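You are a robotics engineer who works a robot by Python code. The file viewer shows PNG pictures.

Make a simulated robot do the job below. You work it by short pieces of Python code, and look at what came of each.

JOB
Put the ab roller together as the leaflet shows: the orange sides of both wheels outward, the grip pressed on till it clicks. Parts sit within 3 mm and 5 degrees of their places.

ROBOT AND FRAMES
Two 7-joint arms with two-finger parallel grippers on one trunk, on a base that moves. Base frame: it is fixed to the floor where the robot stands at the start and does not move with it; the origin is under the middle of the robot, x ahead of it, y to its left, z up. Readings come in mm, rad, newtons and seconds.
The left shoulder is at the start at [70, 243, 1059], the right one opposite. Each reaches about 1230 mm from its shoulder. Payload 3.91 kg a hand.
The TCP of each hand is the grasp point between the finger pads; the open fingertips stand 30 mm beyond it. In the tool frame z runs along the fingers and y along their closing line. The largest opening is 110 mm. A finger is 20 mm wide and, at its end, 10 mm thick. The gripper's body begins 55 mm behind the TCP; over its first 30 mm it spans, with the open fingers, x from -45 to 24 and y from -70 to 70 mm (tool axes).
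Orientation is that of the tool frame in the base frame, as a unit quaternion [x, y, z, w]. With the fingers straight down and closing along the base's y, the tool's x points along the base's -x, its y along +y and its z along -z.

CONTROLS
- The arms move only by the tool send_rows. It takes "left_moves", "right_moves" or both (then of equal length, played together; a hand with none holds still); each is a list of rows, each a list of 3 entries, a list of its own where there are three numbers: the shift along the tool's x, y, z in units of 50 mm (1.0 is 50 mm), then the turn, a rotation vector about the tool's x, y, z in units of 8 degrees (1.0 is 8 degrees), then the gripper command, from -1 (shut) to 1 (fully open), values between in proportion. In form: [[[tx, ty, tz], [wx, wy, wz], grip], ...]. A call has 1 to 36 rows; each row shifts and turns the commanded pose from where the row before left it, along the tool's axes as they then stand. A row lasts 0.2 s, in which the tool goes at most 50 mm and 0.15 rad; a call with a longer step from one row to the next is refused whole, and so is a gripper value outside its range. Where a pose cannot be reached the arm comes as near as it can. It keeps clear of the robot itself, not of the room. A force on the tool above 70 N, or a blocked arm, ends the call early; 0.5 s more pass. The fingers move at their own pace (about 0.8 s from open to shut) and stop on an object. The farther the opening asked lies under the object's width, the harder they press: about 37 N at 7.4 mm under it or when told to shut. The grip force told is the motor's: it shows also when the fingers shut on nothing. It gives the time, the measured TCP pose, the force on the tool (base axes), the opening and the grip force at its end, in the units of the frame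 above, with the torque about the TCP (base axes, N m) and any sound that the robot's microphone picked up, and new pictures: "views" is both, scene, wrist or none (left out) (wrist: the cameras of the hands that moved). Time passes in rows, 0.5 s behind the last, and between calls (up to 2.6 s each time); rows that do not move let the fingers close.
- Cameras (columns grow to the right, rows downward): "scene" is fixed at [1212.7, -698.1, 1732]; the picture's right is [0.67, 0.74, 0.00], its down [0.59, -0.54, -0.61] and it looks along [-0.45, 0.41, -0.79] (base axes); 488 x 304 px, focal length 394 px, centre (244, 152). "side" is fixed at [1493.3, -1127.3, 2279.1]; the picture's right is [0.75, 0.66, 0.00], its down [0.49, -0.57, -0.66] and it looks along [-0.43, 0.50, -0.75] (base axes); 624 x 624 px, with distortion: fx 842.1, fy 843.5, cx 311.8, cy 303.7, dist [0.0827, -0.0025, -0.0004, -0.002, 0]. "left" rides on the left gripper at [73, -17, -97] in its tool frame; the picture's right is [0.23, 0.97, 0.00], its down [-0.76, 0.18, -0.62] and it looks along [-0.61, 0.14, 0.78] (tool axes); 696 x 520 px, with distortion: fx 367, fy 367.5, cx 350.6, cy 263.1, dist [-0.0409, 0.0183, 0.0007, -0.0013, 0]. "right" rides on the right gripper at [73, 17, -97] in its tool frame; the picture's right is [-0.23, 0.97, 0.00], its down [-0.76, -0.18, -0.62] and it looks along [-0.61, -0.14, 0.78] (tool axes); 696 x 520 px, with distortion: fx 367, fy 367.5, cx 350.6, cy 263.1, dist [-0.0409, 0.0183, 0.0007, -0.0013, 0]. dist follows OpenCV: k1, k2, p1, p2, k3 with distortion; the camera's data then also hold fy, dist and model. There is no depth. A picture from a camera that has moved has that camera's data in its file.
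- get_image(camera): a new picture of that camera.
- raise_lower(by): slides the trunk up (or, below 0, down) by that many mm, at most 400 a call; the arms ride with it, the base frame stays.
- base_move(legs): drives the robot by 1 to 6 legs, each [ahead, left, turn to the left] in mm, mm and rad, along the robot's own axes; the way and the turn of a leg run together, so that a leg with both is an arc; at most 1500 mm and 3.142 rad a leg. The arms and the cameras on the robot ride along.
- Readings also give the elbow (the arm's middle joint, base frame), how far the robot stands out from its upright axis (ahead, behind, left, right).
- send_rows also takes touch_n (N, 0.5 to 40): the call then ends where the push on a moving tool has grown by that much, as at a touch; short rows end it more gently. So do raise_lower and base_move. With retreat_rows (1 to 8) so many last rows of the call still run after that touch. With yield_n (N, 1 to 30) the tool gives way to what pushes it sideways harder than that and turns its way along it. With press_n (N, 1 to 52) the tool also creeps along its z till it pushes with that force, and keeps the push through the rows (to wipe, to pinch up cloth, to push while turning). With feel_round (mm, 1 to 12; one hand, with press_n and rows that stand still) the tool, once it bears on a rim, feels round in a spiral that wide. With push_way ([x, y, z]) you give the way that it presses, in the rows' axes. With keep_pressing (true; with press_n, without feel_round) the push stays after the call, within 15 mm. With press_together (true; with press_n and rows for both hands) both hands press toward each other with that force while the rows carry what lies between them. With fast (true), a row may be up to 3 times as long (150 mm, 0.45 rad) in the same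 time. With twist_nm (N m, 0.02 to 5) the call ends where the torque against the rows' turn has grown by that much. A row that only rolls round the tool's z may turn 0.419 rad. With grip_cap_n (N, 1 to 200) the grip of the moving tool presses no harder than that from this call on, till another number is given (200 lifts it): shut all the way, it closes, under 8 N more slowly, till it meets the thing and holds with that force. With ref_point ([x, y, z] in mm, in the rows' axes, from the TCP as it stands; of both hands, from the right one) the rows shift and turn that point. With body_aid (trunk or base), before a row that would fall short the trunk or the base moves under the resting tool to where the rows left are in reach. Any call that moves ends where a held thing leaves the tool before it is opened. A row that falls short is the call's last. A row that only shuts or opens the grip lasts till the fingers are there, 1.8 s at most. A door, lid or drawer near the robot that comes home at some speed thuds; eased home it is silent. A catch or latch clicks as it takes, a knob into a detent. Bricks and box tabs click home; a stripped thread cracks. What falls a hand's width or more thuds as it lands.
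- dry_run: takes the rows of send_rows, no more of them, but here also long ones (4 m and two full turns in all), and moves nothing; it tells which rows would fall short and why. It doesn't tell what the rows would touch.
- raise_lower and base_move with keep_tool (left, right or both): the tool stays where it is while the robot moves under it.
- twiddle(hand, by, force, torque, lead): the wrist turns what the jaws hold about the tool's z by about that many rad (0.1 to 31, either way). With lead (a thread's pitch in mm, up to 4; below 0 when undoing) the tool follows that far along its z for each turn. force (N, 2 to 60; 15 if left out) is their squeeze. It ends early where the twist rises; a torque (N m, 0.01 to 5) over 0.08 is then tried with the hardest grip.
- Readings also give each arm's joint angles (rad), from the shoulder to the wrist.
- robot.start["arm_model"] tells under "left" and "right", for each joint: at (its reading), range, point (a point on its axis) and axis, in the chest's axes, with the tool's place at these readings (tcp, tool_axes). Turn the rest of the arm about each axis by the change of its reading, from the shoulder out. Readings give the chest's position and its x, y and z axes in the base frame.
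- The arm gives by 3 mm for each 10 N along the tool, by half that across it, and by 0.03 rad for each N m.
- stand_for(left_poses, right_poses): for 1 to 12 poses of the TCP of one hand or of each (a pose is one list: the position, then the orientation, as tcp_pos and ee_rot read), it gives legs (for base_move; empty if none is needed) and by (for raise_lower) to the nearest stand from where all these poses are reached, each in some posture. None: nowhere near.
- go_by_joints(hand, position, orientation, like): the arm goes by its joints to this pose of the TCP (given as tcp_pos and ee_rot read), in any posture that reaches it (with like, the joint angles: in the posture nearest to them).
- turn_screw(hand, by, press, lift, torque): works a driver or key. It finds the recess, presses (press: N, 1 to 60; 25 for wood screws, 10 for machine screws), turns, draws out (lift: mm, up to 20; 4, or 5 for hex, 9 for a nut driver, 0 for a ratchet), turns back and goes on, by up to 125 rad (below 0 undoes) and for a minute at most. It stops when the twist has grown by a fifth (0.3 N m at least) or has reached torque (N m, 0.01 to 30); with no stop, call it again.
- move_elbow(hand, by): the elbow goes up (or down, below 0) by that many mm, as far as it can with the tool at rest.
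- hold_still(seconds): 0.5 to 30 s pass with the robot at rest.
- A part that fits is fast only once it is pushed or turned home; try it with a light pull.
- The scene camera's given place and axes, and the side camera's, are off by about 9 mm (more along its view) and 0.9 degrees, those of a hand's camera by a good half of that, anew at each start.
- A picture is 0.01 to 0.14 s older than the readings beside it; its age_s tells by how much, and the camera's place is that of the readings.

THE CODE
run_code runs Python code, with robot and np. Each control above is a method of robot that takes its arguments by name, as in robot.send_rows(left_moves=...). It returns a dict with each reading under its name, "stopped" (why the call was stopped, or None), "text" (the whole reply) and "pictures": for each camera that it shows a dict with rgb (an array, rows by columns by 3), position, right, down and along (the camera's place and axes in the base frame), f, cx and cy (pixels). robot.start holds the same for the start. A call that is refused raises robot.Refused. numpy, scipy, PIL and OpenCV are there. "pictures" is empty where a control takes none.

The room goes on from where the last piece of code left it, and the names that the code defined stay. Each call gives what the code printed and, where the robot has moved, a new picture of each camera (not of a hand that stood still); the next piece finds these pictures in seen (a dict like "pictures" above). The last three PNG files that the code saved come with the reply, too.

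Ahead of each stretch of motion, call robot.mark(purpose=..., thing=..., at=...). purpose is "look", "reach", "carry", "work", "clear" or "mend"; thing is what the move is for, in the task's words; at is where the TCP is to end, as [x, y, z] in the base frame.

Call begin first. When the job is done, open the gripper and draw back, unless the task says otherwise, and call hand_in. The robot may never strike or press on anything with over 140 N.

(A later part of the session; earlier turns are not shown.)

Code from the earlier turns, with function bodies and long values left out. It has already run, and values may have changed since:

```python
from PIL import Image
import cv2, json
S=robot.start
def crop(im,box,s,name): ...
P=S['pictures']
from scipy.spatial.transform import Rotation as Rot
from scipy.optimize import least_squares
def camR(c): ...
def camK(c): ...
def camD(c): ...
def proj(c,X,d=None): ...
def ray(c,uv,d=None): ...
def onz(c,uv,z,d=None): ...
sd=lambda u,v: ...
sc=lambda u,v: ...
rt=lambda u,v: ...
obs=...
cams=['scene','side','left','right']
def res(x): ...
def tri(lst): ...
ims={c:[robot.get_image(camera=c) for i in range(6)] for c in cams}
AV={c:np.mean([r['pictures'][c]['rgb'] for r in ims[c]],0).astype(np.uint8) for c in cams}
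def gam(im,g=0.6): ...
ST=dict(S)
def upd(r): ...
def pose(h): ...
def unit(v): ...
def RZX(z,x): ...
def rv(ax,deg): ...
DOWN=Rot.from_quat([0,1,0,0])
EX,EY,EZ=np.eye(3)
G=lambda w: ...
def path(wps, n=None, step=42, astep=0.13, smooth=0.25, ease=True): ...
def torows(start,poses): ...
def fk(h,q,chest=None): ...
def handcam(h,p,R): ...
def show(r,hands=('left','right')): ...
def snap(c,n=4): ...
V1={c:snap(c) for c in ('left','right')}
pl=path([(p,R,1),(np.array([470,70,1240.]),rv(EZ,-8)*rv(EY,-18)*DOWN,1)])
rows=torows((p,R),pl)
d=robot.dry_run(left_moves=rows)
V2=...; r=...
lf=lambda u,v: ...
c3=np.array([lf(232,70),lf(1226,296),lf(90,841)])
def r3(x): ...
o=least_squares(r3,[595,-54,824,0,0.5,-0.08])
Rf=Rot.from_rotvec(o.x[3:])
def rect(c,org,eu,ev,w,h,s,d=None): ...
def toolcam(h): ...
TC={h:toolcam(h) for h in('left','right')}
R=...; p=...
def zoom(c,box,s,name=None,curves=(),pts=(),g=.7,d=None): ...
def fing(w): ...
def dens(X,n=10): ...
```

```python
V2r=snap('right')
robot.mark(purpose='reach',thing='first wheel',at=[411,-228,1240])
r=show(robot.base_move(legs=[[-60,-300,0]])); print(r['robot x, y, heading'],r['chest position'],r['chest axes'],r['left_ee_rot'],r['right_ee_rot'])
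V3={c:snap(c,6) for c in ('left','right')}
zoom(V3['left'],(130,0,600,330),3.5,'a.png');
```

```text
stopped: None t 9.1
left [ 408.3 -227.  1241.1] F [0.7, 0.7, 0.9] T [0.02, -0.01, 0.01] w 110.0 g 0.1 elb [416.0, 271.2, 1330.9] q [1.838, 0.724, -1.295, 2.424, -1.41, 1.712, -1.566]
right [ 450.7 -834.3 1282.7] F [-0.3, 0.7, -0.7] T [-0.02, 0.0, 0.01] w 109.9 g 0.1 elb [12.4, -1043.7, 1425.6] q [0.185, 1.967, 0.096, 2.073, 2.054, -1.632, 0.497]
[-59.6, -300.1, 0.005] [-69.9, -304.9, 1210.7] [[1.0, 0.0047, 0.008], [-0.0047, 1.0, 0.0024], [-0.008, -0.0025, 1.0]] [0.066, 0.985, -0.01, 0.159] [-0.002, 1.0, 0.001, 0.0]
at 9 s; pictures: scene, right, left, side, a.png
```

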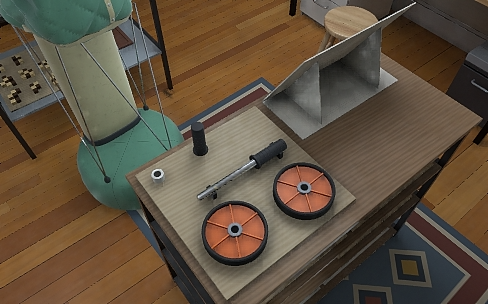

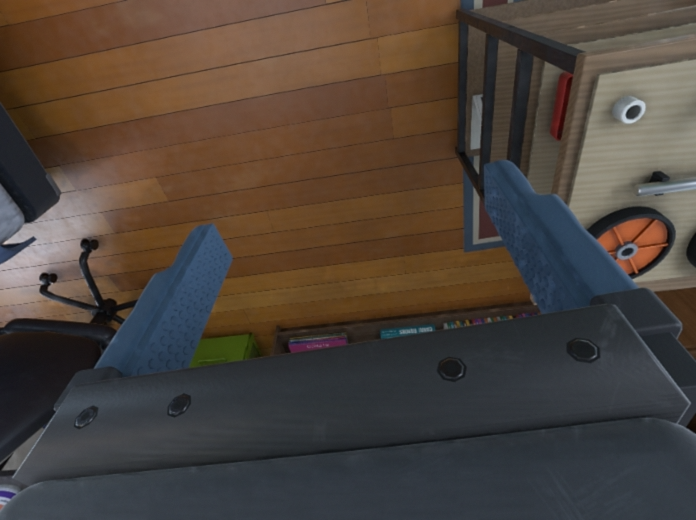

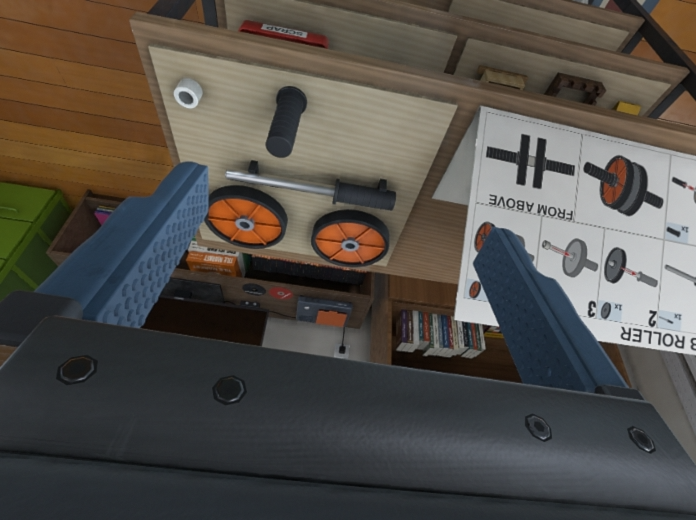

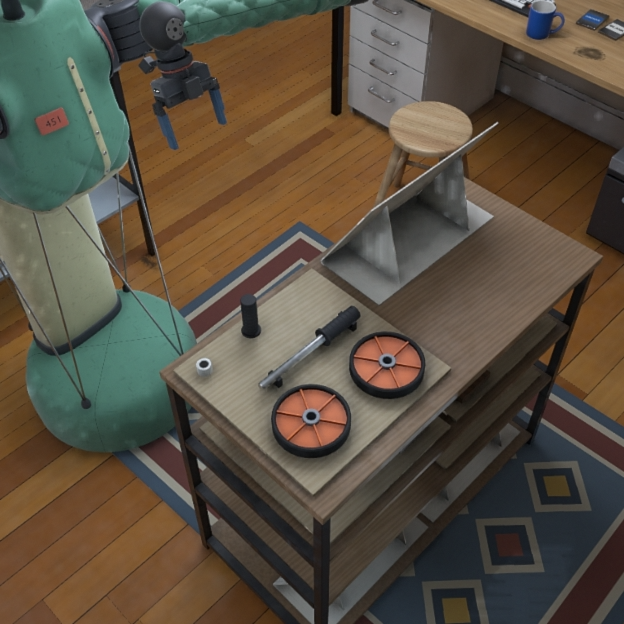

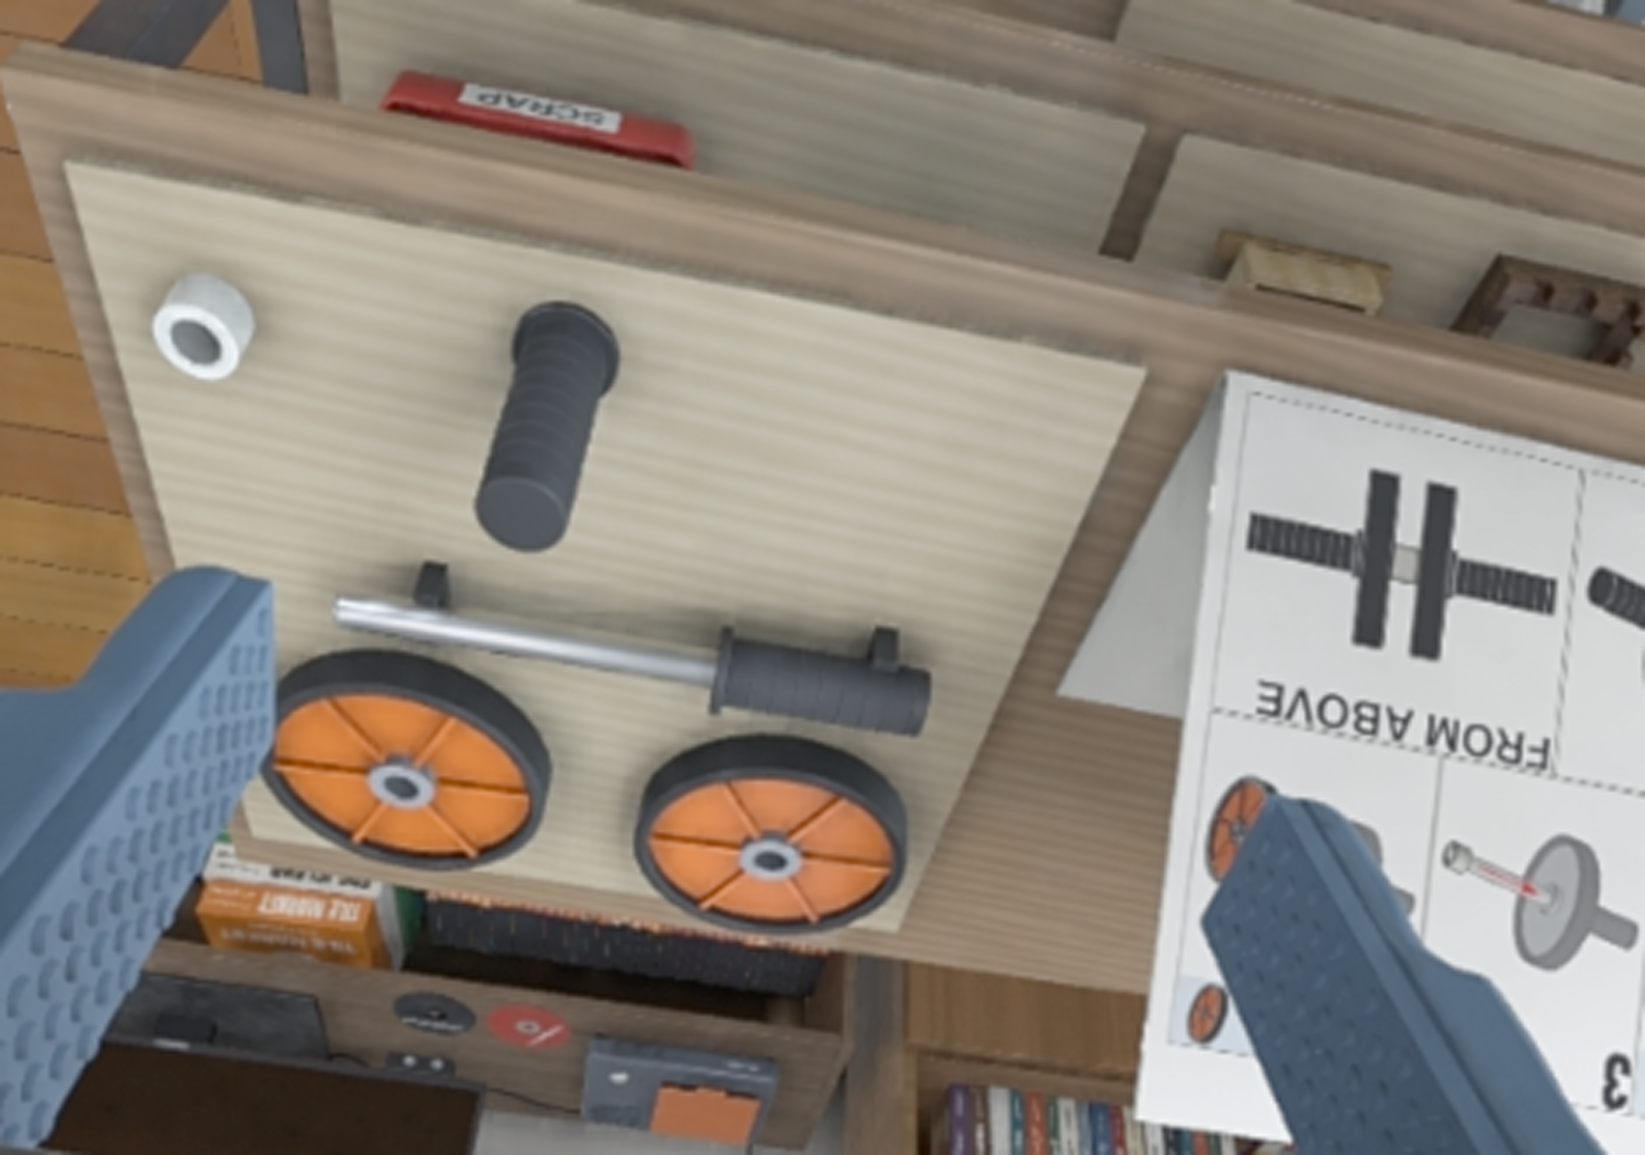

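```python
for h,s in(('left',-1),('right',1)):
    M=np.array([[0.2275*-s,0.9738,0],[-0.7617,-0.178*s,-0.623],[-0.6067,-0.1417*s,0.7822]])
    M=Rot.from_matrix(M).as_matrix()
    TC[h]['right'],TC[h]['down'],TC[h]['along']=M; TC[h]['position']=np.array([72.7,17.*s,-97.2])
def fuse(c,h):
    # hand pose: mean of the TCP reading and the camera reading
    p,R=c['pose']; Rc=Rot.from_matrix(camR(c).T@camR(TC[h])); pc=np.array(c['position'])-Rc.apply(TC[h]['position'])
    Rm=Rot.concatenate([R,Rc]).mean(); pm=(p+pc)/2
    d=dict(c); d['position']=pm+Rm.apply(TC[h]['position']); d['right'],d['down'],d['along']=Rm.apply(camR(TC[h])); d['pose']=(pm,Rm); d['cam']=h; d['dp']=pc-p; d['dr']=(Rc*R.inv()).as_rotvec()
    return d
VW={}
for c in('scene','side'): VW[c]=dict(P[c],rgb=AV[c],cam=c)
for h in('left','right'): VW[h[0]+'0']=fuse(dict(P[h],rgb=AV[h],pose=(np.array(S[h+'_tcp_pos']),Rot.from_quat(S[h+'_ee_rot']))),h)
VW['l1']=fuse(V1['left'],'left');VW['r1']=fuse(V1['right'],'right');VW['l2']=fuse(V2,'left');VW['r2']=fuse(V2r,'right');VW['l3']=fuse(V3['left'],'left');VW['r3']=fuse(V3['right'],'right')
for k,v in VW.items():
    if 'dp' in v: print(k,v['dp'],v['dr']*1000)
def Z(off,s): return lambda u,v:(off[0]+u/s-.5,off[1]+v/s-.5)
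l3=Z((130,0),3.5); l2=Z((0,0),5); fz=Z((0,140),2.6)
OB={k:{ {'right':'r0','left':'l0'}.get(c,c):uv for c,uv in v.items()} for k,v in obs.items() if k in('A','B','C','D','sp','grip','tip','w1','w2')}
OB['A'].update(l3=l3(65,163),r1=(380,81),r3=(598.5,73.5)); OB['B'].update(l3=l3(1146,369),l2=l2(1179,158)); OB['C'].update(l3=l3(897,932),l1=(278,134)); OB['D'].update(l3=l3(253,838),l2=l2(257,1039),r1=(403,295.5))
OB['sp'].update(l3=l3(196,341),r1=(416.5,117),r3=(632,112)); OB['grip'].update(l3=l3(522,514),r1=(547,110)); OB['tip'].update(l3=l3(336,612),l2=l2(105,619),r1=(448,194))
OB['w1'].update(l3=l3(401,788),l2=l2(374,935),r1=(460.5,256),r3=(626.5,251.5)); OB['w2'].update(l3=l3(770,860),l1=(204,38.5),l0=(110+314/8-.5,20+334/8-.5))
FO={'left':{'f':[fz(540,69),fz(541,181),fz(1283,229),fz(1230,319)],'s':[fz(200,597),fz(596,650),fz(1400,747),fz(1668,778)]},
'right':{'f':[fz(552,217),fz(603,307),fz(1260,65),fz(1262,178)],'s':[fz(223,719),fz(465,689),fz(1174,595),fz(1516,546)]}}
def solve(par,fun,free=None,**kw):
    keys=[k for k in par if free is None or k in free]; sz=[np.size(par[k]) for k in keys]; ix=np.r_[0,np.cumsum(sz)]
    def un(x):
        q=dict(par); q.update({k:x[ix[i]:ix[i+1]] for i,k in enumerate(keys)}); return q
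    o=least_squares(lambda x:fun(un(x)),np.concatenate([np.ravel(par[k]).astype(float) for k in keys]),x_scale='jac',**kw)
    sig=np.sqrt(np.abs(np.diag(np.linalg.pinv(o.jac.T@o.jac))))
    return un(o.x),{k:sig[ix[i]:ix[i+1]] for i,k in enumerate(keys)},o
def dv(q,v): return q['m_'+VW[v]['cam']]+(q['e_'+v] if 'e_'+v in q else 0)
def res_hand(q):
    r=[]; a,y,z=q['fing']; sx,sz,y1,y2=q['scr']
    for h in FO:
        r+=list((proj(TC[h],[[a,-y,z],[-a,-y,z],[a,y,z],[-a,y,z]],q['m_'+h])-FO[h]['f']).ravel()/.6)
        r+=list((proj(TC[h],[[sx,-y1,sz],[sx,-y2,sz],[sx,y2,sz],[sx,y1,sz]],q['m_'+h])-FO[h]['s']).ravel()/.5)
    r+=[(a-9.3)/1,(y-55)/.3,(z-30)/.5]
    for k in q:
        if k.startswith('m_'):
            s=1 if k[2]=='s' else .5; r+=list(q[k][:3]/(6*s))+list(q[k][3:]/(.01*s))
        if k.startswith('e_'): r+=list(q[k][:3]/.7)+list(q[k][3:]/.0012)
    return r
def res_pts(q):
    r=res_hand(q)
    for n in OB:
        for v,uv in OB[n].items(): r+=list((proj(VW[v],q[n],dv(q,v))[0]-uv)/.5)
    r+=[(q[k][2]-q['A'][2])/.2 for k in 'BCD']+[(q['w1'][2]-q['w2'][2])/.2]
    return np.array(r)
PAR={'m_'+c:np.zeros(6) for c in cams}; PAR.update({'e_'+v:np.zeros(6) for v in VW if v[0]!='s'}); PAR.update({n:np.array([750,-300,850.]) for n in OB}); PAR.update(fing=[9,55,30],scr=[15,-62,48,24])
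PAR,SG,o=solve(PAR,res_pts,loss='soft_l1'); print(o.cost,len(o.fun))
for k in PAR:
    if k[:2] in('m_','e_'): print(k,PAR[k][:3],np.degrees(PAR[k][3:]),SG[k][:3])
    else: print(k,PAR[k],SG[k])
```

```text
l0 [-0.55 -1.29  0.38] [-0.57 -1.44  1.61]
r0 [-0.55 -1.29  0.85] [0.45 0.62 0.9 ]
l1 [ 0.69  1.53 -0.09] [0.   1.08 2.52]
r1 [0.54 1.44 1.54] [ 0.62 -0.43 -0.22]
l2 [ 1.59 -0.07 -0.63] [ 0.16 -0.5   0.36]
r2 [ 0.08 -0.11  0.58] [-0.08 -0.78 -0.01]
l3 [ 1.42  0.65 -0.27] [-1.96  0.85 -2.81]
r3 [-0.46 -0.63  0.43] [-0.4   0.61  1.64]
36.67172483065322 209
m_scene [-0.96 -2.9  16.64] [-0.21  0.08  0.03] [4.29 5.6  3.01]
m_side [ 0.91  0.86 -1.29] [-0.06  0.07  0.81] [5.07 5.09 3.74]
m_left [-2.07 -1.9   3.67] [0.66 0.48 0.06] [0.21 0.5  0.95]
m_right [ 3.35 -2.09 -3.42] [-0.39 -0.62  0.2 ] [0.25 0.52 0.99]
e_l0 [-0.13 -0.03 -0.04] [ 0.01 -0.   -0.01] [0.61 0.61 0.66]
e_r0 [0.1  0.08 0.01] [0.01 0.   0.01] [0.56 0.58 0.62]
e_l1 [0.14 0.05 0.07] [-0.01  0.    0.01] [0.62 0.62 0.67]
e_r1 [-0.05  0.36  0.11] [-0.05 -0.    0.  ] [0.59 0.7  0.65]
e_l2 [-0.12 -0.12 -0.02] [0.02 0.   0.  ] [0.64 0.65 0.66]
e_r2 [ 0.  0. -0.] [-0. -0.  0.] [0.7 0.7 0.7]
e_l3 [ 0.17 -0.72 -0.66] [0.05 0.   0.03] [0.61 0.91 0.87]
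e_r3 [0.12 0.43 0.13] [-0.04 -0.    0.03] [0.66 0.78 0.68]
A [ 562.23 -505.58  827.3 ] [1.06 0.71 1.6 ]
B [593.18 -87.6  827.32] [1.04 0.73 1.6 ]
C [1009.68 -118.64  827.28] [1.29 0.85 1.61]
D [ 978.57 -536.65  827.32] [1.61 1.03 1.61]
sp [ 614.73 -464.32  852.35] [1.13 0.74 1.71]
grip [ 614.49 -320.32  932.55] [1.02 0.67 1.47]
tip [ 746.03 -430.74  857.58] [1.3  0.84 1.58]
w1 [ 875.09 -419.71  857.2 ] [1.43 0.85 1.62]
w2 [ 906.62 -210.44  857.18] [1.08 0.8  1.62]
fing [ 9.29 55.13 29.78] [0.16 0.32 0.56]
scr [ 22.43 -62.91  45.28  24.85] [0.44 0.81 0.42 0.24]
at 9 s; pictures: none, as the robot has not moved
```

```python
from scipy.ndimage import map_coordinates, gaussian_filter1d
def basis(n):
    n=unit(n); a=EX if abs(n[0])<.9 else EY; u=unit(a-n*(a@n)); return u,np.cross(n,u)
def circ(c,r,n=EZ,a0=0,a1=360,N=40):
    u,v=basis(n); t=np.radians(np.linspace(a0,a1,N)); return np.array(c)+r*(np.cos(t)[:,None]*u+np.sin(t)[:,None]*v)
def campos(c,d): return np.array(c['position'])+(d[:3]@camR(c) if d is not None else 0)
def sil(cp,a,b,r,s,N=16):
    a=np.array(a,float);b=np.array(b,float); n=unit(b-a); w=cp-a; w=w-n*(w@n); D=np.linalg.norm(w); w=w/D
    off=r*(w*r/D+s*np.cross(n,w)*np.sqrt(1-(r/D)**2)); return np.linspace(a+off,b+off,N)
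def arc(cp,c,r,n=EZ,near=True,half=75,N=24):
    u,v=basis(n); w=cp-np.array(c); a=np.degrees(np.arctan2(w@v,w@u))+(0 if near else 180); return circ(c,r,n,a-half,a+half,N)
def gmask(c):
    m=np.zeros(c['rgb'].shape[:2],np.uint8)
    if c['cam']=='left': cv2.fillPoly(m,[np.array([[0,288],[80,292],[90,316],[590,388],[600,380],[696,390],[696,520],[0,520]])],1)
    if c['cam']=='right': cv2.fillPoly(m,[np.array([[0,380],[75,365],[118,362],[125,372],[585,302],[590,290],[696,280],[696,520],[0,520]])],1)
    a=c['rgb'].astype(float); bl=((a[...,2]>a[...,0]*1.45+5)&(a[...,2]>45)).astype(np.uint8)
    bl=cv2.morphologyEx(bl,cv2.MORPH_OPEN,np.ones((3,3),np.uint8))
    return cv2.dilate(m|bl,np.ones((7,7),np.uint8))
def edges(c,X,d=None,rng=2.5,thr=5,w=None):
    uv=proj(c,X,d); t=np.gradient(uv,axis=0); n=np.c_[t[:,1],-t[:,0]]; n/=np.linalg.norm(n,axis=1)[:,None]+1e-12
    if 'mask' not in c: c['mask']=gmask(c)
    H,Wd=c['mask'].shape; s=np.arange(-rng-1,rng+1.01,.1); out=[]
    dep=(X-c['position'])@c['along']; im=c['rgb'].astype(float)
    for i in range(len(uv)):
        u=uv[i]
        if dep[i]<20 or not(4<u[0]<Wd-5 and 4<u[1]<H-5) or c['mask'][int(u[1]),int(u[0])]: continue
        tt=np.array([-n[i,1],n[i,0]]); prof=0
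        for k in(-1,0,1):
            q=(u+s[:,None]*n[i]+k*.7*tt).astype(np.float32); prof=prof+cv2.remap(im,q[None,:,0],q[None,:,1],cv2.INTER_LINEAR)[0]/3
        g=gaussian_filter1d(prof,5,axis=0,order=1,mode='nearest')*10
        g=np.linalg.norm(g,axis=1)/1.732 if w is None else g@np.array(w)
        j=10+np.argmax(g[10:-10])
        if g[j]<thr or j<=10 or j>=len(s)-11: continue
        out.append((i,*(u+s[j]*n[i]),*n[i]))
    return np.array(out).reshape(-1,5)
def eres(c,X,d,E): return ((proj(c,X[E[:,0].astype(int)],d)-E[:,1:3])*E[:,3:5]).sum(1)
def scene_curves(q,v):
    cp=campos(VW[v],dv(q,v)); C={}; gone=VW[v].get('gone',())
    bx,by,bz,ba,hx,hy=q['board']; u=np.array([np.cos(ba),np.sin(ba),0]); w=np.array([-u[1],u[0],0]); c=np.array([bx,by,bz])
    K=[c-hx*u-hy*w,c-hx*u+hy*w,c+hx*u+hy*w,c+hx*u-hy*w]
    for i in range(4):
        a,b=K[i],K[(i+1)%4]
        if (cp-a)@((a+b)/2-c)<0: C['b%d'%i]=np.linspace(a,b,42)[1:-1]
    zh,rh,rb,rt_,zt,ri,zw=q['wheel']
    for k in('W1','W2'):
        if k in gone: continue
        C[k+'bore']=circ([*q[k],zh],rb); C[k+'hub']=circ([*q[k],zh],rh)
        C[k+'tyre']=arc(cp,[*q[k],zt],rt_,near=False,half=70); 
        if np.linalg.norm(cp[:2]-q[k])>130:
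            C[k+'lip']=arc(cp,[*q[k],zt],ri,near=True,half=50); C[k+'foot']=arc(cp,[*q[k],bz+.5],rt_,near=True,half=50)
        C[k+'web']=arc(cp,[*q[k],zw],ri,near=False,half=70)
    if 'SP' not in gone:
        x,y,z,ro,ri2=q['SP']; C['spo']=arc(cp,[x,y,z],ro,near=False,half=85); C['spi']=circ([x,y,z],ri2)
    if 'GR' not in gone:
        x,y,z,ro,rf=q['GR']; C['grt']=circ([x,y,z],ro); C['grf']=arc(cp,[x,y,bz],rf)
        for s in(1,-1): C['grs%d'%s]=sil(cp,[x,y,bz+45],[x,y,z-3],ro,s)
    return {k:X for k,X in C.items() if not any(k.startswith(g) for g in gone)}
PAR.update(board=np.array([785.95,-312.1,827.3,np.radians(-4.25),208.8,209.6]),wheel=np.array([857.2,16,8.8,80,855.3,71,849]),W1=PAR['w1'][:2].copy(),W2=PAR['w2'][:2].copy(),SP=np.r_[PAR['sp'],15.5,8.8],GR=np.r_[PAR['grip'],16.5,21.5])
def refine(its=(3.5,2),verbose=True):
    global PAR,SG,EE
    for rng in its:
        EE={v:{k:edges(VW[v],X,dv(PAR,v),rng) for k,X in scene_curves(PAR,v).items()} for v in VW}
        def f(q):
            r=[res_pts(q)]
            for v in VW:
                C=scene_curves(q,v)
                for k,E in EE[v].items():
                    if len(E)>3 and k in C:
                        e=eres(VW[v],C[k],dv(q,v),E)/.3; r.append(np.sign(e)*np.sqrt(np.log1p(e*e))*.4)
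            return np.concatenate(r)
        PAR,SG,o=solve(PAR,f,max_nfev=12)
    if verbose:
        for k in PAR:
            if k[:2] in('m_','e_'): print(k,PAR[k][:3],np.degrees(PAR[k][3:]),SG[k][:3])
            elif k not in 'ABCD': print(k,PAR[k],SG[k])
import time; t0=time.time(); refine(); print(time.time()-t0)
zoom(VW['l0'],(20,0,320,200),5,'a.png',scene_curves(PAR,'l0').values(),d=dv(PAR,'l0'))
zoom(VW['l3'],(130,30,470,280),5,'b.png',scene_curves(PAR,'l3').values(),d=dv(PAR,'l3'))
Image.fromarray(np.hstack([rect(VW[v],[PAR[k][0]+90,PAR[k][1]+90,PAR['wheel'][4]],-EY,-EX,180,180,3,dv(PAR,v)) for v,k in(('side','W1'),('r1','W1'),('l1','W2'))])).save('c.png')
```

```text
m_scene [ 2.33 -7.38 17.24] [-0.46 -0.04 -0.04] [2.36 2.62 1.36]
m_side [ 1.83  4.81 -1.17] [0.09 0.06 0.66] [3.35 3.2  2.17]
m_left [-2.15 -2.09  2.99] [ 0.46  0.51 -0.02] [0.15 0.34 0.75]
m_right [ 3.44 -2.21 -4.16] [-0.51 -0.65  0.27] [0.16 0.35 0.78]
e_l0 [-0.16  0.15  0.11] [-0.01  0.   -0.01] [0.49 0.52 0.52]
e_r0 [ 0.37  0.34 -0.21] [0.01 0.01 0.02] [0.47 0.45 0.44]
e_l1 [-0.14  0.01  0.58] [-0.01 -0.    0.04] [0.53 0.56 0.56]
e_r1 [0.21 0.68 0.23] [-0.05 -0.    0.02] [0.46 0.51 0.43]
e_l2 [-0.29 -0.34 -0.77] [ 0.07  0.01 -0.02] [0.55 0.57 0.54]
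e_r2 [-0.04  0.07  0.36] [-0.01 -0.02  0.01] [0.47 0.51 0.44]
e_l3 [ 0.2  -0.89 -1.02] [ 0.03 -0.01  0.02] [0.48 0.51 0.44]
e_r3 [0.12 0.48 0.09] [-0.05 -0.01  0.06] [0.58 0.59 0.59]
sp [ 615.81 -464.15  853.26] [0.7  0.49 1.12]
grip [ 615.24 -320.13  933.79] [0.69 0.5  1.05]
tip [ 746.95 -430.71  859.04] [0.79 0.52 1.07]
w1 [ 876.22 -419.79  859.02] [0.88 0.56 1.03]
w2 [ 907.65 -209.97  859.01] [0.81 0.55 1.04]
fing [ 9.25 55.31 29.53] [0.1  0.26 0.48]
scr [ 22.59 -63.33  45.56  25.01] [0.32 0.64 0.33 0.19]
board [ 787.06 -312.12  831.89   -0.07  208.45  208.72] [0.75 0.46 0.96 0.   0.36 0.3 ]
wheel [859.25  17.82   9.7   79.57 857.75  71.02 850.32] [0.94 0.08 0.07 0.15 0.95 0.15 0.97]
W1 [ 876.48 -419.72] [0.75 0.44]
W2 [ 907.96 -209.84] [0.76 0.45]
SP [ 616.03 -463.89  853.79   15.75    9.63] [0.61 0.39 0.93 0.12 0.07]
GR [ 616.01 -320.66  934.62   16.91   21.92] [0.58 0.35 0.87 0.06 0.15]
84.28647661209106
at 9 s; pictures: a.png, b.png, c.png
```

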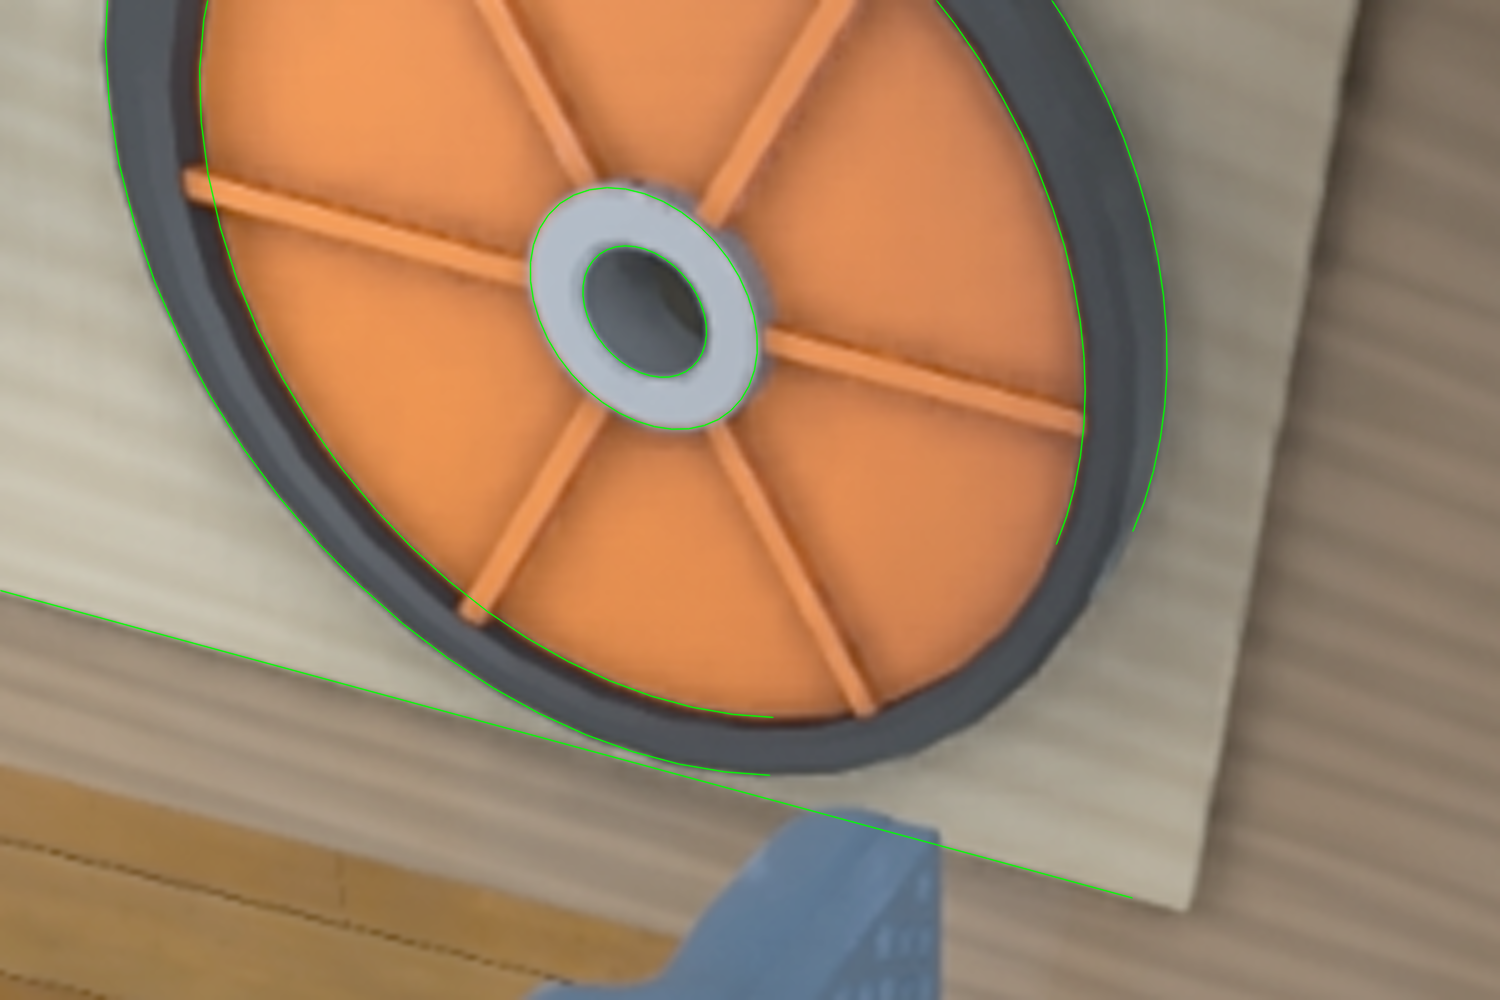

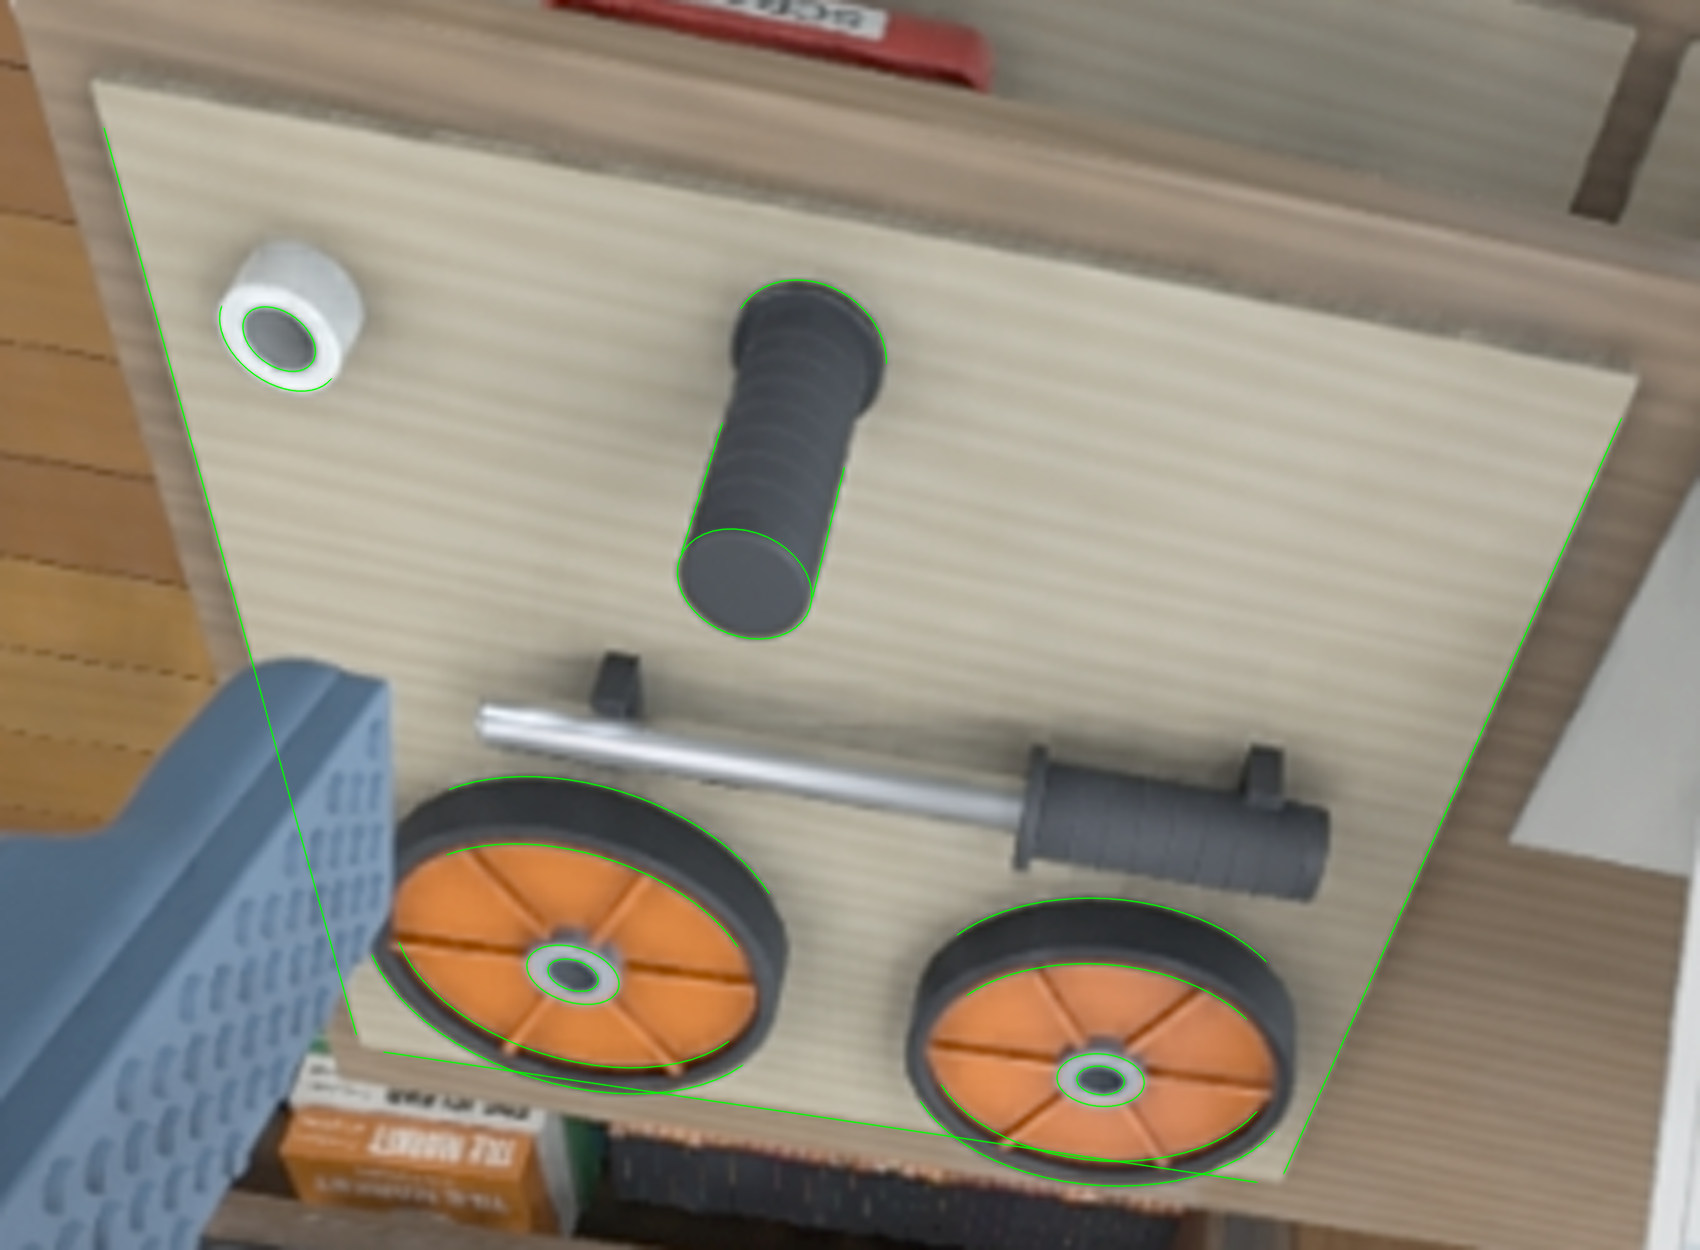

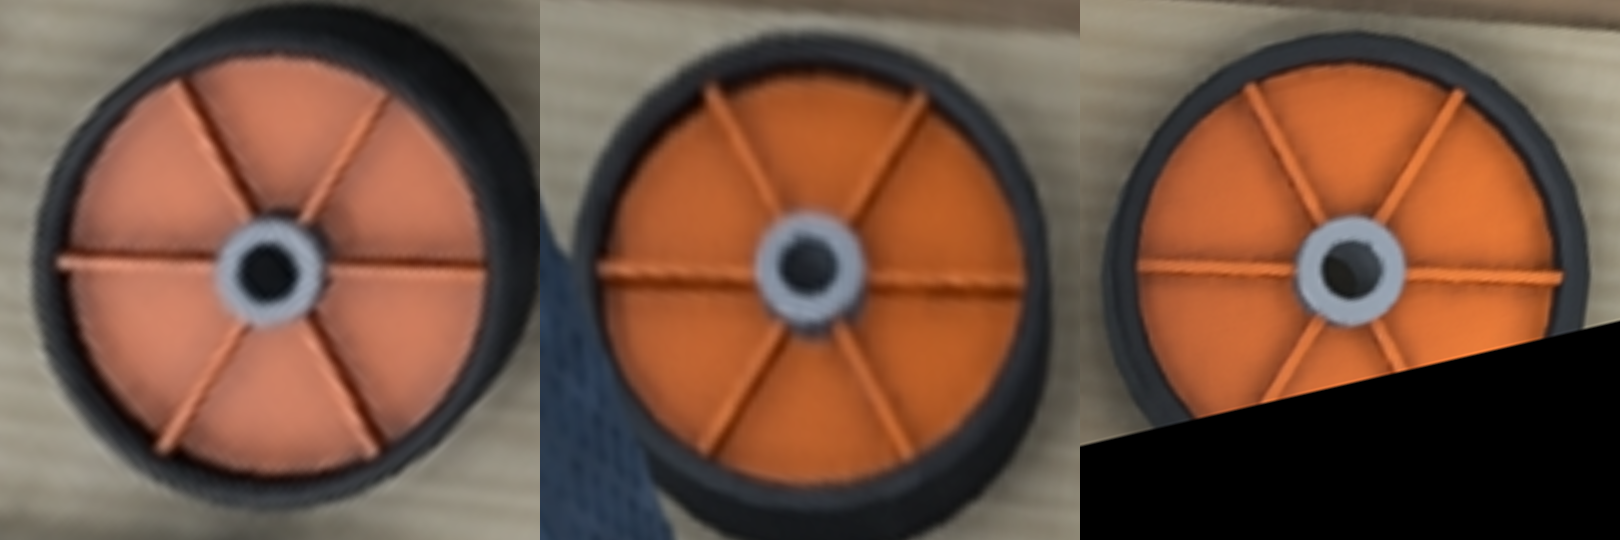

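```python
def fit(par,curvef,views,ds,its=(4,2),prior=None,free=None,thr=5,ws={}):
    par={k:np.array(v,float) for k,v in par.items()}
    for rng in its:
        E_=[{k:edges(c,X,d,rng,thr,ws.get(k)) for k,X in curvef(par,campos(c,d),c).items()} for c,d in zip(views,ds)]
        def f(q):
            r=[np.array(prior(q))] if prior else []
            for c,d,Ev in zip(views,ds,E_):
                C=curvef(q,campos(c,d),c)
                for k,E in Ev.items():
                    if len(E)>2 and k in C:
                        e=eres(c,C[k],d,E)/(.15*rng+.05); r.append(np.sign(e)*np.sqrt(np.log1p(e*e))*.5)
            return np.concatenate(r)
        par,sg,o=solve(par,f,free,max_nfev=20)
    st=[{k:(len(E),round(float(np.median(np.abs(eres(c,curvef(par,campos(c,d),c)[k],d,E)))),2)) for k,E in Ev.items() if len(E)>2} for c,d,Ev in zip(views,ds,E_)]
    return par,sg,st
def axle_lying(q,cp,c):
    f=q['f']; a=q['a'][0]; n=np.array([np.sin(a),-np.cos(a),0]); L,Lg,ra,rg,rf=q['dim']; C={}
    for s in(1,-1):
        C['g%d'%s]=sil(cp,f-15*n,f-68*n,rg,s); C['a%d'%s]=sil(cp,f+25*n,f+(L-5)*n,ra,s,30)
    C['tip']=arc(cp,f+L*n,ra-.5,n,near=(cp-f-L*n)@n<0,half=50,N=8)
    C['end']=arc(cp,f-Lg*n,rg,n,near=(cp-f+Lg*n)@n>0,half=70,N=14)
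    if (cp-f)@n>60: C['fl']=arc(cp,f,rf,n,near=False,half=88)
    if (cp-f)@n<0: C['fl']=arc(cp,f,rf,n,near=True,half=70)
    return C
vs=['side','scene','r0','r1','l2','l3','r3']
AX,sg,st=fit({'f':[760.5,-248,859],'a':[np.radians(-4.25)],'dim':[183,104,9,17,22]},axle_lying,[VW[v] for v in vs],[dv(PAR,v) for v in vs],its=(3,2,1.5))
print(AX,np.degrees(AX['a']),sg,st)
a=zoom(VW['l3'],(210,150,410,225),7,None,axle_lying(AX,campos(VW['l3'],dv(PAR,'l3')),0).values(),d=dv(PAR,'l3'))
b=zoom(VW['r1'],(443,140,643,215),7,None,axle_lying(AX,campos(VW['r1'],dv(PAR,'r1')),0).values(),d=dv(PAR,'r1'))
Image.fromarray(np.vstack([a,b])).save('a.png')
def swivel(h,pts):
    s,e,w=pts[1],pts[3],pts[5]; n=unit(w-s); o=unit(np.cross(EZ,n))*(1 if h=='left' else -1); u=unit(EZ-n*n[2]); return np.degrees(np.arctan2((e-s)@u,(e-s)@o))
def ik(h,p,R,q0,sw):
    def f(q):
        t,T,pts,_=fk(h,q); return np.r_[t-p,Rot.from_matrix(T@R.as_matrix().T).as_rotvec()*300,(swivel(h,pts)-sw)]
    o=least_squares(f,q0,method='lm'); return o.x,np.abs(o.fun).max()
STANDP=np.concatenate([np.linspace(np.linspace([592,-54,826],[634,365,826],22),np.linspace([732,-66,1098],[772,354,1098],22),16).reshape(-1,3)])
def clear_stand(pts,tcp):
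    A=np.concatenate([np.linspace(pts[1],pts[3],20),np.linspace(pts[3],pts[5],30),np.linspace(pts[5],tcp,10)])
    return np.linalg.norm(A[:,None]-STANDP[None],axis=2).min()
for h in('left','right'):
    t,T,pts,_=fk(h,ST[h+'_joint angles']); print(h,t-pose(h)[0],swivel(h,pts))
Apos=np.array([715,-175,830.])
KL={'hover':(np.array([876,-420,980.]),rv(EZ,88.7)*DOWN),'hub':(np.array([876,-420,881.]),rv(EZ,88.7)*DOWN),'axle':(np.array([762,-220,873.]),rv(EZ,85.75)*DOWN),'axle15':(np.array([759,-220,873.]),rv(EY,-15)*rv(EZ,85.75)*DOWN),'hold':(np.array([701,-175,906.]),RZX(EX,EZ))}
for sw in(-30,0,20,40):
    q=np.array([1.5,.3,-1.4,1.2,-1.5,1.5,-.5])
    for k,(p,R) in KL.items():
        q,e=ik('left',p,R,q,sw); t,T,pts,_=fk('left',q); print(sw,k,q,round(e,2),pts[3],round(clear_stand(pts,t)))
```

```text
{'f': array([ 762.06, -250.04,  855.55]), 'a': array([-0.07]), 'dim': array([179.48, 103.9 ,   9.51,  17.04,  20.86])} [-4.21] {'f': array([0.09, 0.31, 0.11]), 'a': array([0.]), 'dim': array([0.39, 0.35, 0.08, 0.08, 0.33])} [{'g1': (13, 0.11), 'a1': (20, 0.17), 'g-1': (16, 0.21), 'a-1': (22, 0.15), 'tip': (7, 1.19), 'end': (14, 0.14), 'fl': (17, 0.09)}, {'g1': (16, 0.41), 'a1': (23, 1.12), 'g-1': (16, 0.11), 'a-1': (21, 0.31), 'tip': (8, 0.6), 'end': (14, 0.09), 'fl': (24, 0.11)}, {'g1': (16, 0.12), 'a1': (9, 0.1), 'g-1': (14, 0.21), 'a-1': (6, 0.34), 'tip': (8, 0.59), 'fl': (17, 0.18)}, {'g1': (16, 0.1), 'a1': (11, 0.11), 'g-1': (15, 0.11), 'a-1': (9, 0.16), 'tip': (7, 0.39), 'end': (14, 0.25), 'fl': (17, 0.18)}, {'g1': (14, 0.26), 'a1': (18, 0.2), 'g-1': (16, 0.11), 'a-1': (24, 0.15), 'tip': (8, 0.6), 'end': (14, 0.15), 'fl': (24, 0.11)}, {'g1': (16, 0.11), 'a1': (23, 0.1), 'g-1': (16, 0.11), 'a-1': (11, 0.14), 'tip': (6, 0.15), 'end': (14, 0.05)}, {'a1': (12, 0.15), 'a-1':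 (15, 0.36), 'tip': (3, 0.31)}]
left [-8.64  3.13 -0.4 ] -0.17461246742703182
right [-7.99  3.14  2.18] 9.940906405822803
-30 hover [ 1.29  0.02 -1.11  0.96 -2.06  1.78 -0.77] 0.0 [ 518.69  -80.06 1084.52] 152
-30 hub [ 1.21  0.01 -1.14  0.92 -2.1   1.67 -0.79] 0.0 [ 505.69  -84.76 1039.01] 143
-30 axle [ 1.02  0.44 -1.04  1.53 -2.08  1.8  -0.74] 0.0 [432.23 144.02 966.69] 54
-30 axle15 [ 0.97  0.49 -1.04  1.68 -2.29  1.67 -0.7 ] 0.0 [410.97 167.12 949.92] 78
-30 hold [ 0.6   0.67 -1.05  2.03 -3.77  1.1   1.41] 0.0 [259.32 254.83 856.52] 118
0 hover [ 1.52  0.07 -1.59  0.96 -1.59  1.54 -0.7 ] 0.0 [ 533.02  -55.9  1188.2 ] 162
0 hub [ 1.43  0.05 -1.63  0.92 -1.64  1.44 -0.72] 0.0 [ 528.59  -65.65 1136.42] 144
0 axle [ 1.4   0.52 -1.62  1.53 -1.7   1.44 -0.63] 0.0 [ 470.95  181.55 1130.71] 56
0 axle15 [ 1.39  0.58 -1.63  1.68 -1.97  1.33 -0.49] 0.0 [ 457.02  206.29 1126.57] 81
0 hold [ 1.16  0.76 -1.72  2.03 -3.66  1.36  1.81] 0.0 [ 373.01  287.18 1039.61] 118
20 hover [ 1.67  0.04 -1.91  0.96 -1.28  1.37 -0.73] 0.0 [ 530.9   -68.57 1259.11] 198
20 hub [ 1.57  0.02 -1.95  0.92 -1.32  1.29 -0.74] 0.0 [ 532.95  -80.27 1203.04] 164
20 axle [ 1.66  0.47 -2.    1.53 -1.46  1.19 -0.62] 0.0 [ 487.06  157.62 1242.88] 69
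20 axle15 [ 1.67  0.51 -2.02  1.68 -1.78  1.07 -0.41] 0.0 [ 476.52  179.61 1247.39] 93
20 hold [ 1.5   0.65 -2.15  2.03 -3.53  1.49  2.09] 0.0 [ 436.82  246.89 1164.83] 118
40 hover [ 1.81 -0.03 -2.22  0.96 -0.95  1.22 -0.8 ] 0.0 [ 519.58 -102.88 1321.46] 241
40 hub [ 1.7  -0.06 -2.26  0.92 -0.99  1.14 -0.81] 0.0 [ 527.81 -115.09 1261.62] 201
40 axle [ 1.86  0.34 -2.34  1.53 -1.18  0.95 -0.69] 0.0 [ 493.     97.2  1341.52] 90
40 axle15 [ 1.89  0.37 -2.36  1.68 -1.57  0.81 -0.37] 0.0 [ 484.14  113.71 1353.64] 110
40 hold [ 1.75  0.46 -2.49  2.03 -3.37  1.58  2.38] 0.0 [ 481.85  161.92 1274.94] 118
at 9 s; pictures: a.png
```

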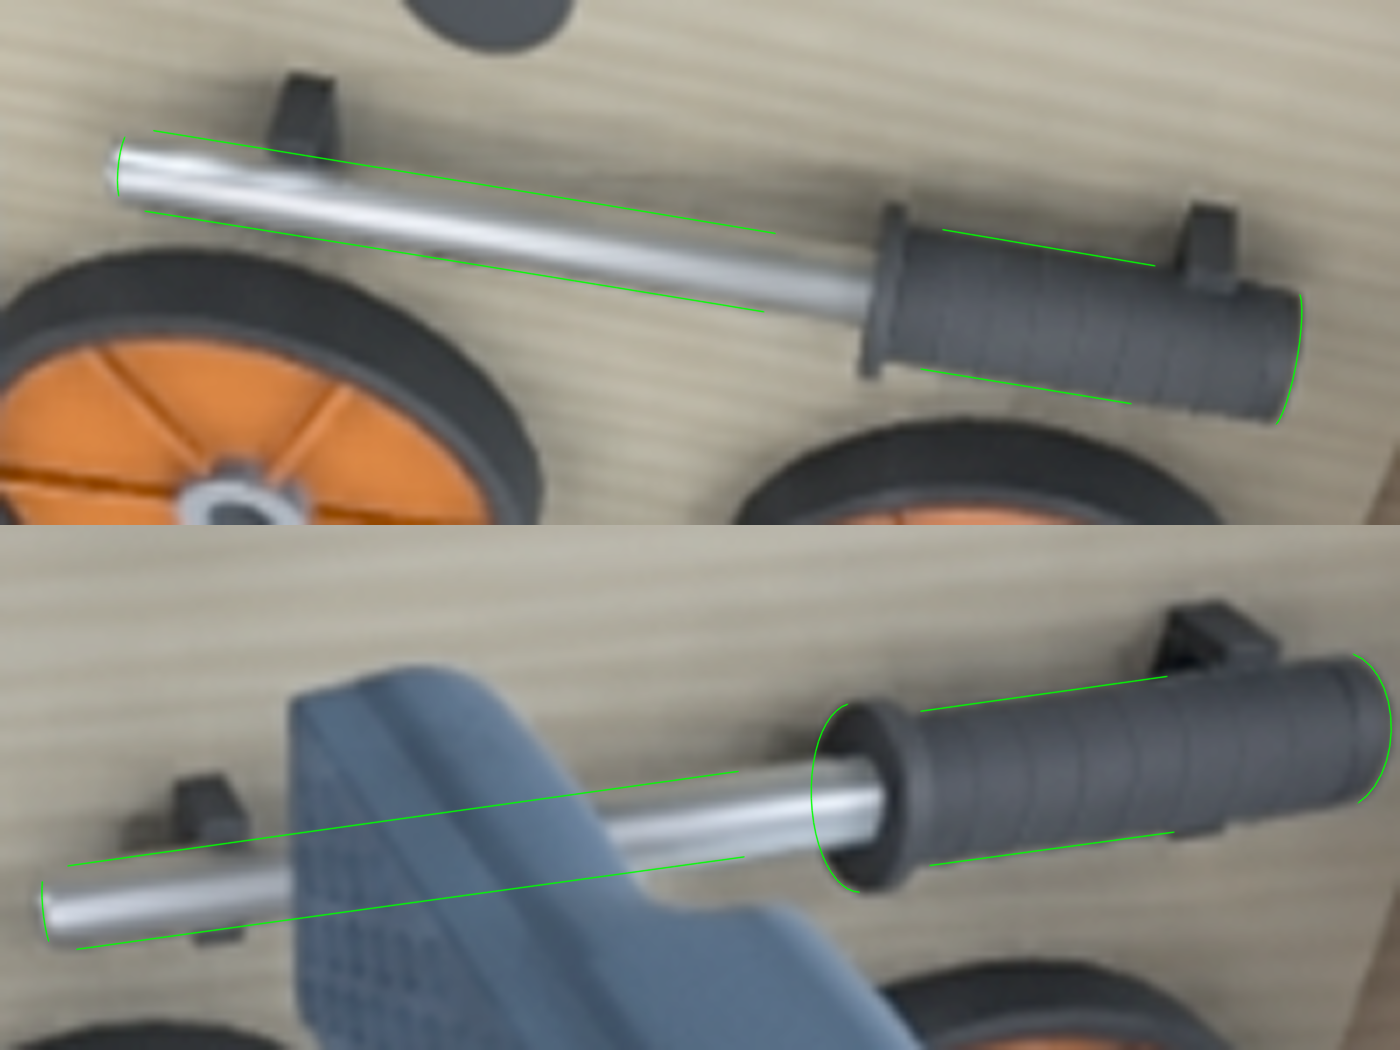

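```python
qh,e=ik('left',np.array([876,-420,965.]),KL['hover'][1],np.array([1.8,0,-2.2,1,-.95,1.2,-.8]),38); print(qh)
q0=np.array(ST['left_joint angles'])
for s in np.linspace(0,1,9):
    t,T,pts,_=fk('left',q0+(qh-q0)*s); print(t,pts[3],round(clear_stand(pts,t)))
def hz(phi): return np.array([np.cos(np.radians(phi)),np.sin(np.radians(phi)),0])
def side_R(phi,roll): return RZX(hz(phi),EZ)*rv(EZ,roll)   # roll 0: camera up; -90: camera on the hand's left
print(side_R(90,-90).apply(EX))
for sw in(10,-15):
  for phi in(60,90):
    q=np.array([1,.5,-1.5,1.2,-.5,-1,0.])
    for nm,p,ph,roll in(('take',np.array([876,-420,950.])-80*hz(phi),phi,-90),('mid',np.array([800,-420,1050.]),phi,0),('mid2',np.array([800,-420,1050.]),phi,45),('above',Apos+[0,0,320]-80*hz(90),90,90),('seat',Apos+[0,0,120]-80*hz(90),90,90)):
        q,e=ik('right',p,side_R(ph,roll),q,sw); print(sw,phi,nm,q,round(e,2),fk('right',q)[2][3])
```

```text
[ 1.78 -0.02 -2.2   0.96 -0.99  1.22 -0.79]
[ 399.66 -223.87 1240.7 ] [ 398.79  274.49 1337.24] 394
[ 457.73 -271.32 1219.93] [ 429.54  232.36 1338.44] 364
[ 517.01 -314.96 1186.99] [ 456.12  187.98 1337.97] 341
[ 576.57 -352.32 1144.66] [ 478.37  141.83 1335.94] 310
[ 636.07 -381.43 1097.04] [ 496.19   94.36 1332.49] 271
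[ 695.65 -401.37 1049.38] [ 509.51   46.02 1327.75] 242
[ 755.62 -412.7  1007.57] [ 518.34   -2.73 1321.87] 226
[ 816.   -417.63  977.62] [ 522.69  -51.5  1315.03] 222
[ 876. -420.  965.] [ 522.65  -99.9  1307.38] 230
[-1.  0.  0.]
10 60 take [ 1.35  0.87 -1.76  1.54 -2.49 -0.48 -0.84] 0.0 [ 363.32 -931.59 1125.49]
10 60 mid [ 1.52  0.87 -1.82  1.74 -2.2  -0.32  0.53] 0.0 [ 371.31 -932.11 1185.78]
10 60 mid2 [ 1.52  0.87 -1.82  1.74 -2.2  -0.32  1.32] 0.0 [ 371.3  -932.12 1185.8 ]
10 60 above [ 1.65  0.68 -1.81  1.73 -2.79 -0.55  2.78] 0.0 [ 438.34 -852.17 1241.18]
10 60 seat [ 1.4   0.63 -1.84  1.62 -2.76 -0.63  2.51] 0.0 [ 447.32 -829.22 1127.09]
10 90 take [ 1.35  0.67 -1.73  1.08 -3.   -1.17 -0.36] 0.0 [ 430.3  -850.27 1111.91]
10 90 mid [ 1.5   0.77 -1.79  1.46 -2.94 -0.9   1.24] 0.0 [ 407.43 -892.8  1178.49]
10 90 mid2 [ 1.5   0.77 -1.79  1.46 -2.94 -0.9   2.02] 0.0 [ 407.41 -892.83 1178.51]
10 90 above [ 1.65  0.68 -1.81  1.73 -2.79 -0.55  2.78] 0.0 [ 438.34 -852.17 1241.18]
10 90 seat [ 1.4   0.63 -1.84  1.62 -2.76 -0.63  2.51] 0.0 [ 447.32 -829.22 1127.09]
-15 60 take [ 0.91  0.83 -1.11  1.54 -3.45 -0.42 -0.11] 0.0 [ 317.87 -918.51  988.46]
-15 60 mid [ 1.03  0.84 -1.15  1.74 -3.75 -0.24  1.85] 0.0 [ 336.86 -923.11 1028.86]
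-15 60 mid2 [ 1.03  0.84 -1.15  1.74 -3.75 -0.24  2.64] 0.0 [ 336.85 -923.12 1028.86]
-15 60 above [ 1.24  0.66 -1.25  1.73 -3.61 -0.57  3.43] 0.0 [ 424.65 -846.96 1081.04]
-15 60 seat [ 1.03  0.63 -1.3   1.62 -3.51 -0.63  3.08] 0.0 [ 396.3  -829.55  984.59]
-15 90 take [ 1.08  0.65 -1.18  1.08 -3.47 -1.19 -0.11] 0.0 [ 403.25 -841.3  1014.48]
-15 90 mid [ 1.12  0.75 -1.19  1.46 -3.49 -0.92  1.62] 0.0 [ 381.51 -884.63 1043.2 ]
-15 90 mid2 [ 1.12  0.75 -1.19  1.46 -3.49 -0.92  2.4 ] 0.0 [ 381.48 -884.66 1043.2 ]
-15 90 above [ 1.24  0.66 -1.25  1.73 -3.61 -0.57  3.43] 0.0 [ 424.65 -846.96 1081.04]
-15 90 seat [ 1.03  0.63 -1.3   1.62 -3.51 -0.63  3.08] 0.0 [ 396.3  -829.55  984.59]
at 9 s; pictures: none, as the robot has not moved
```

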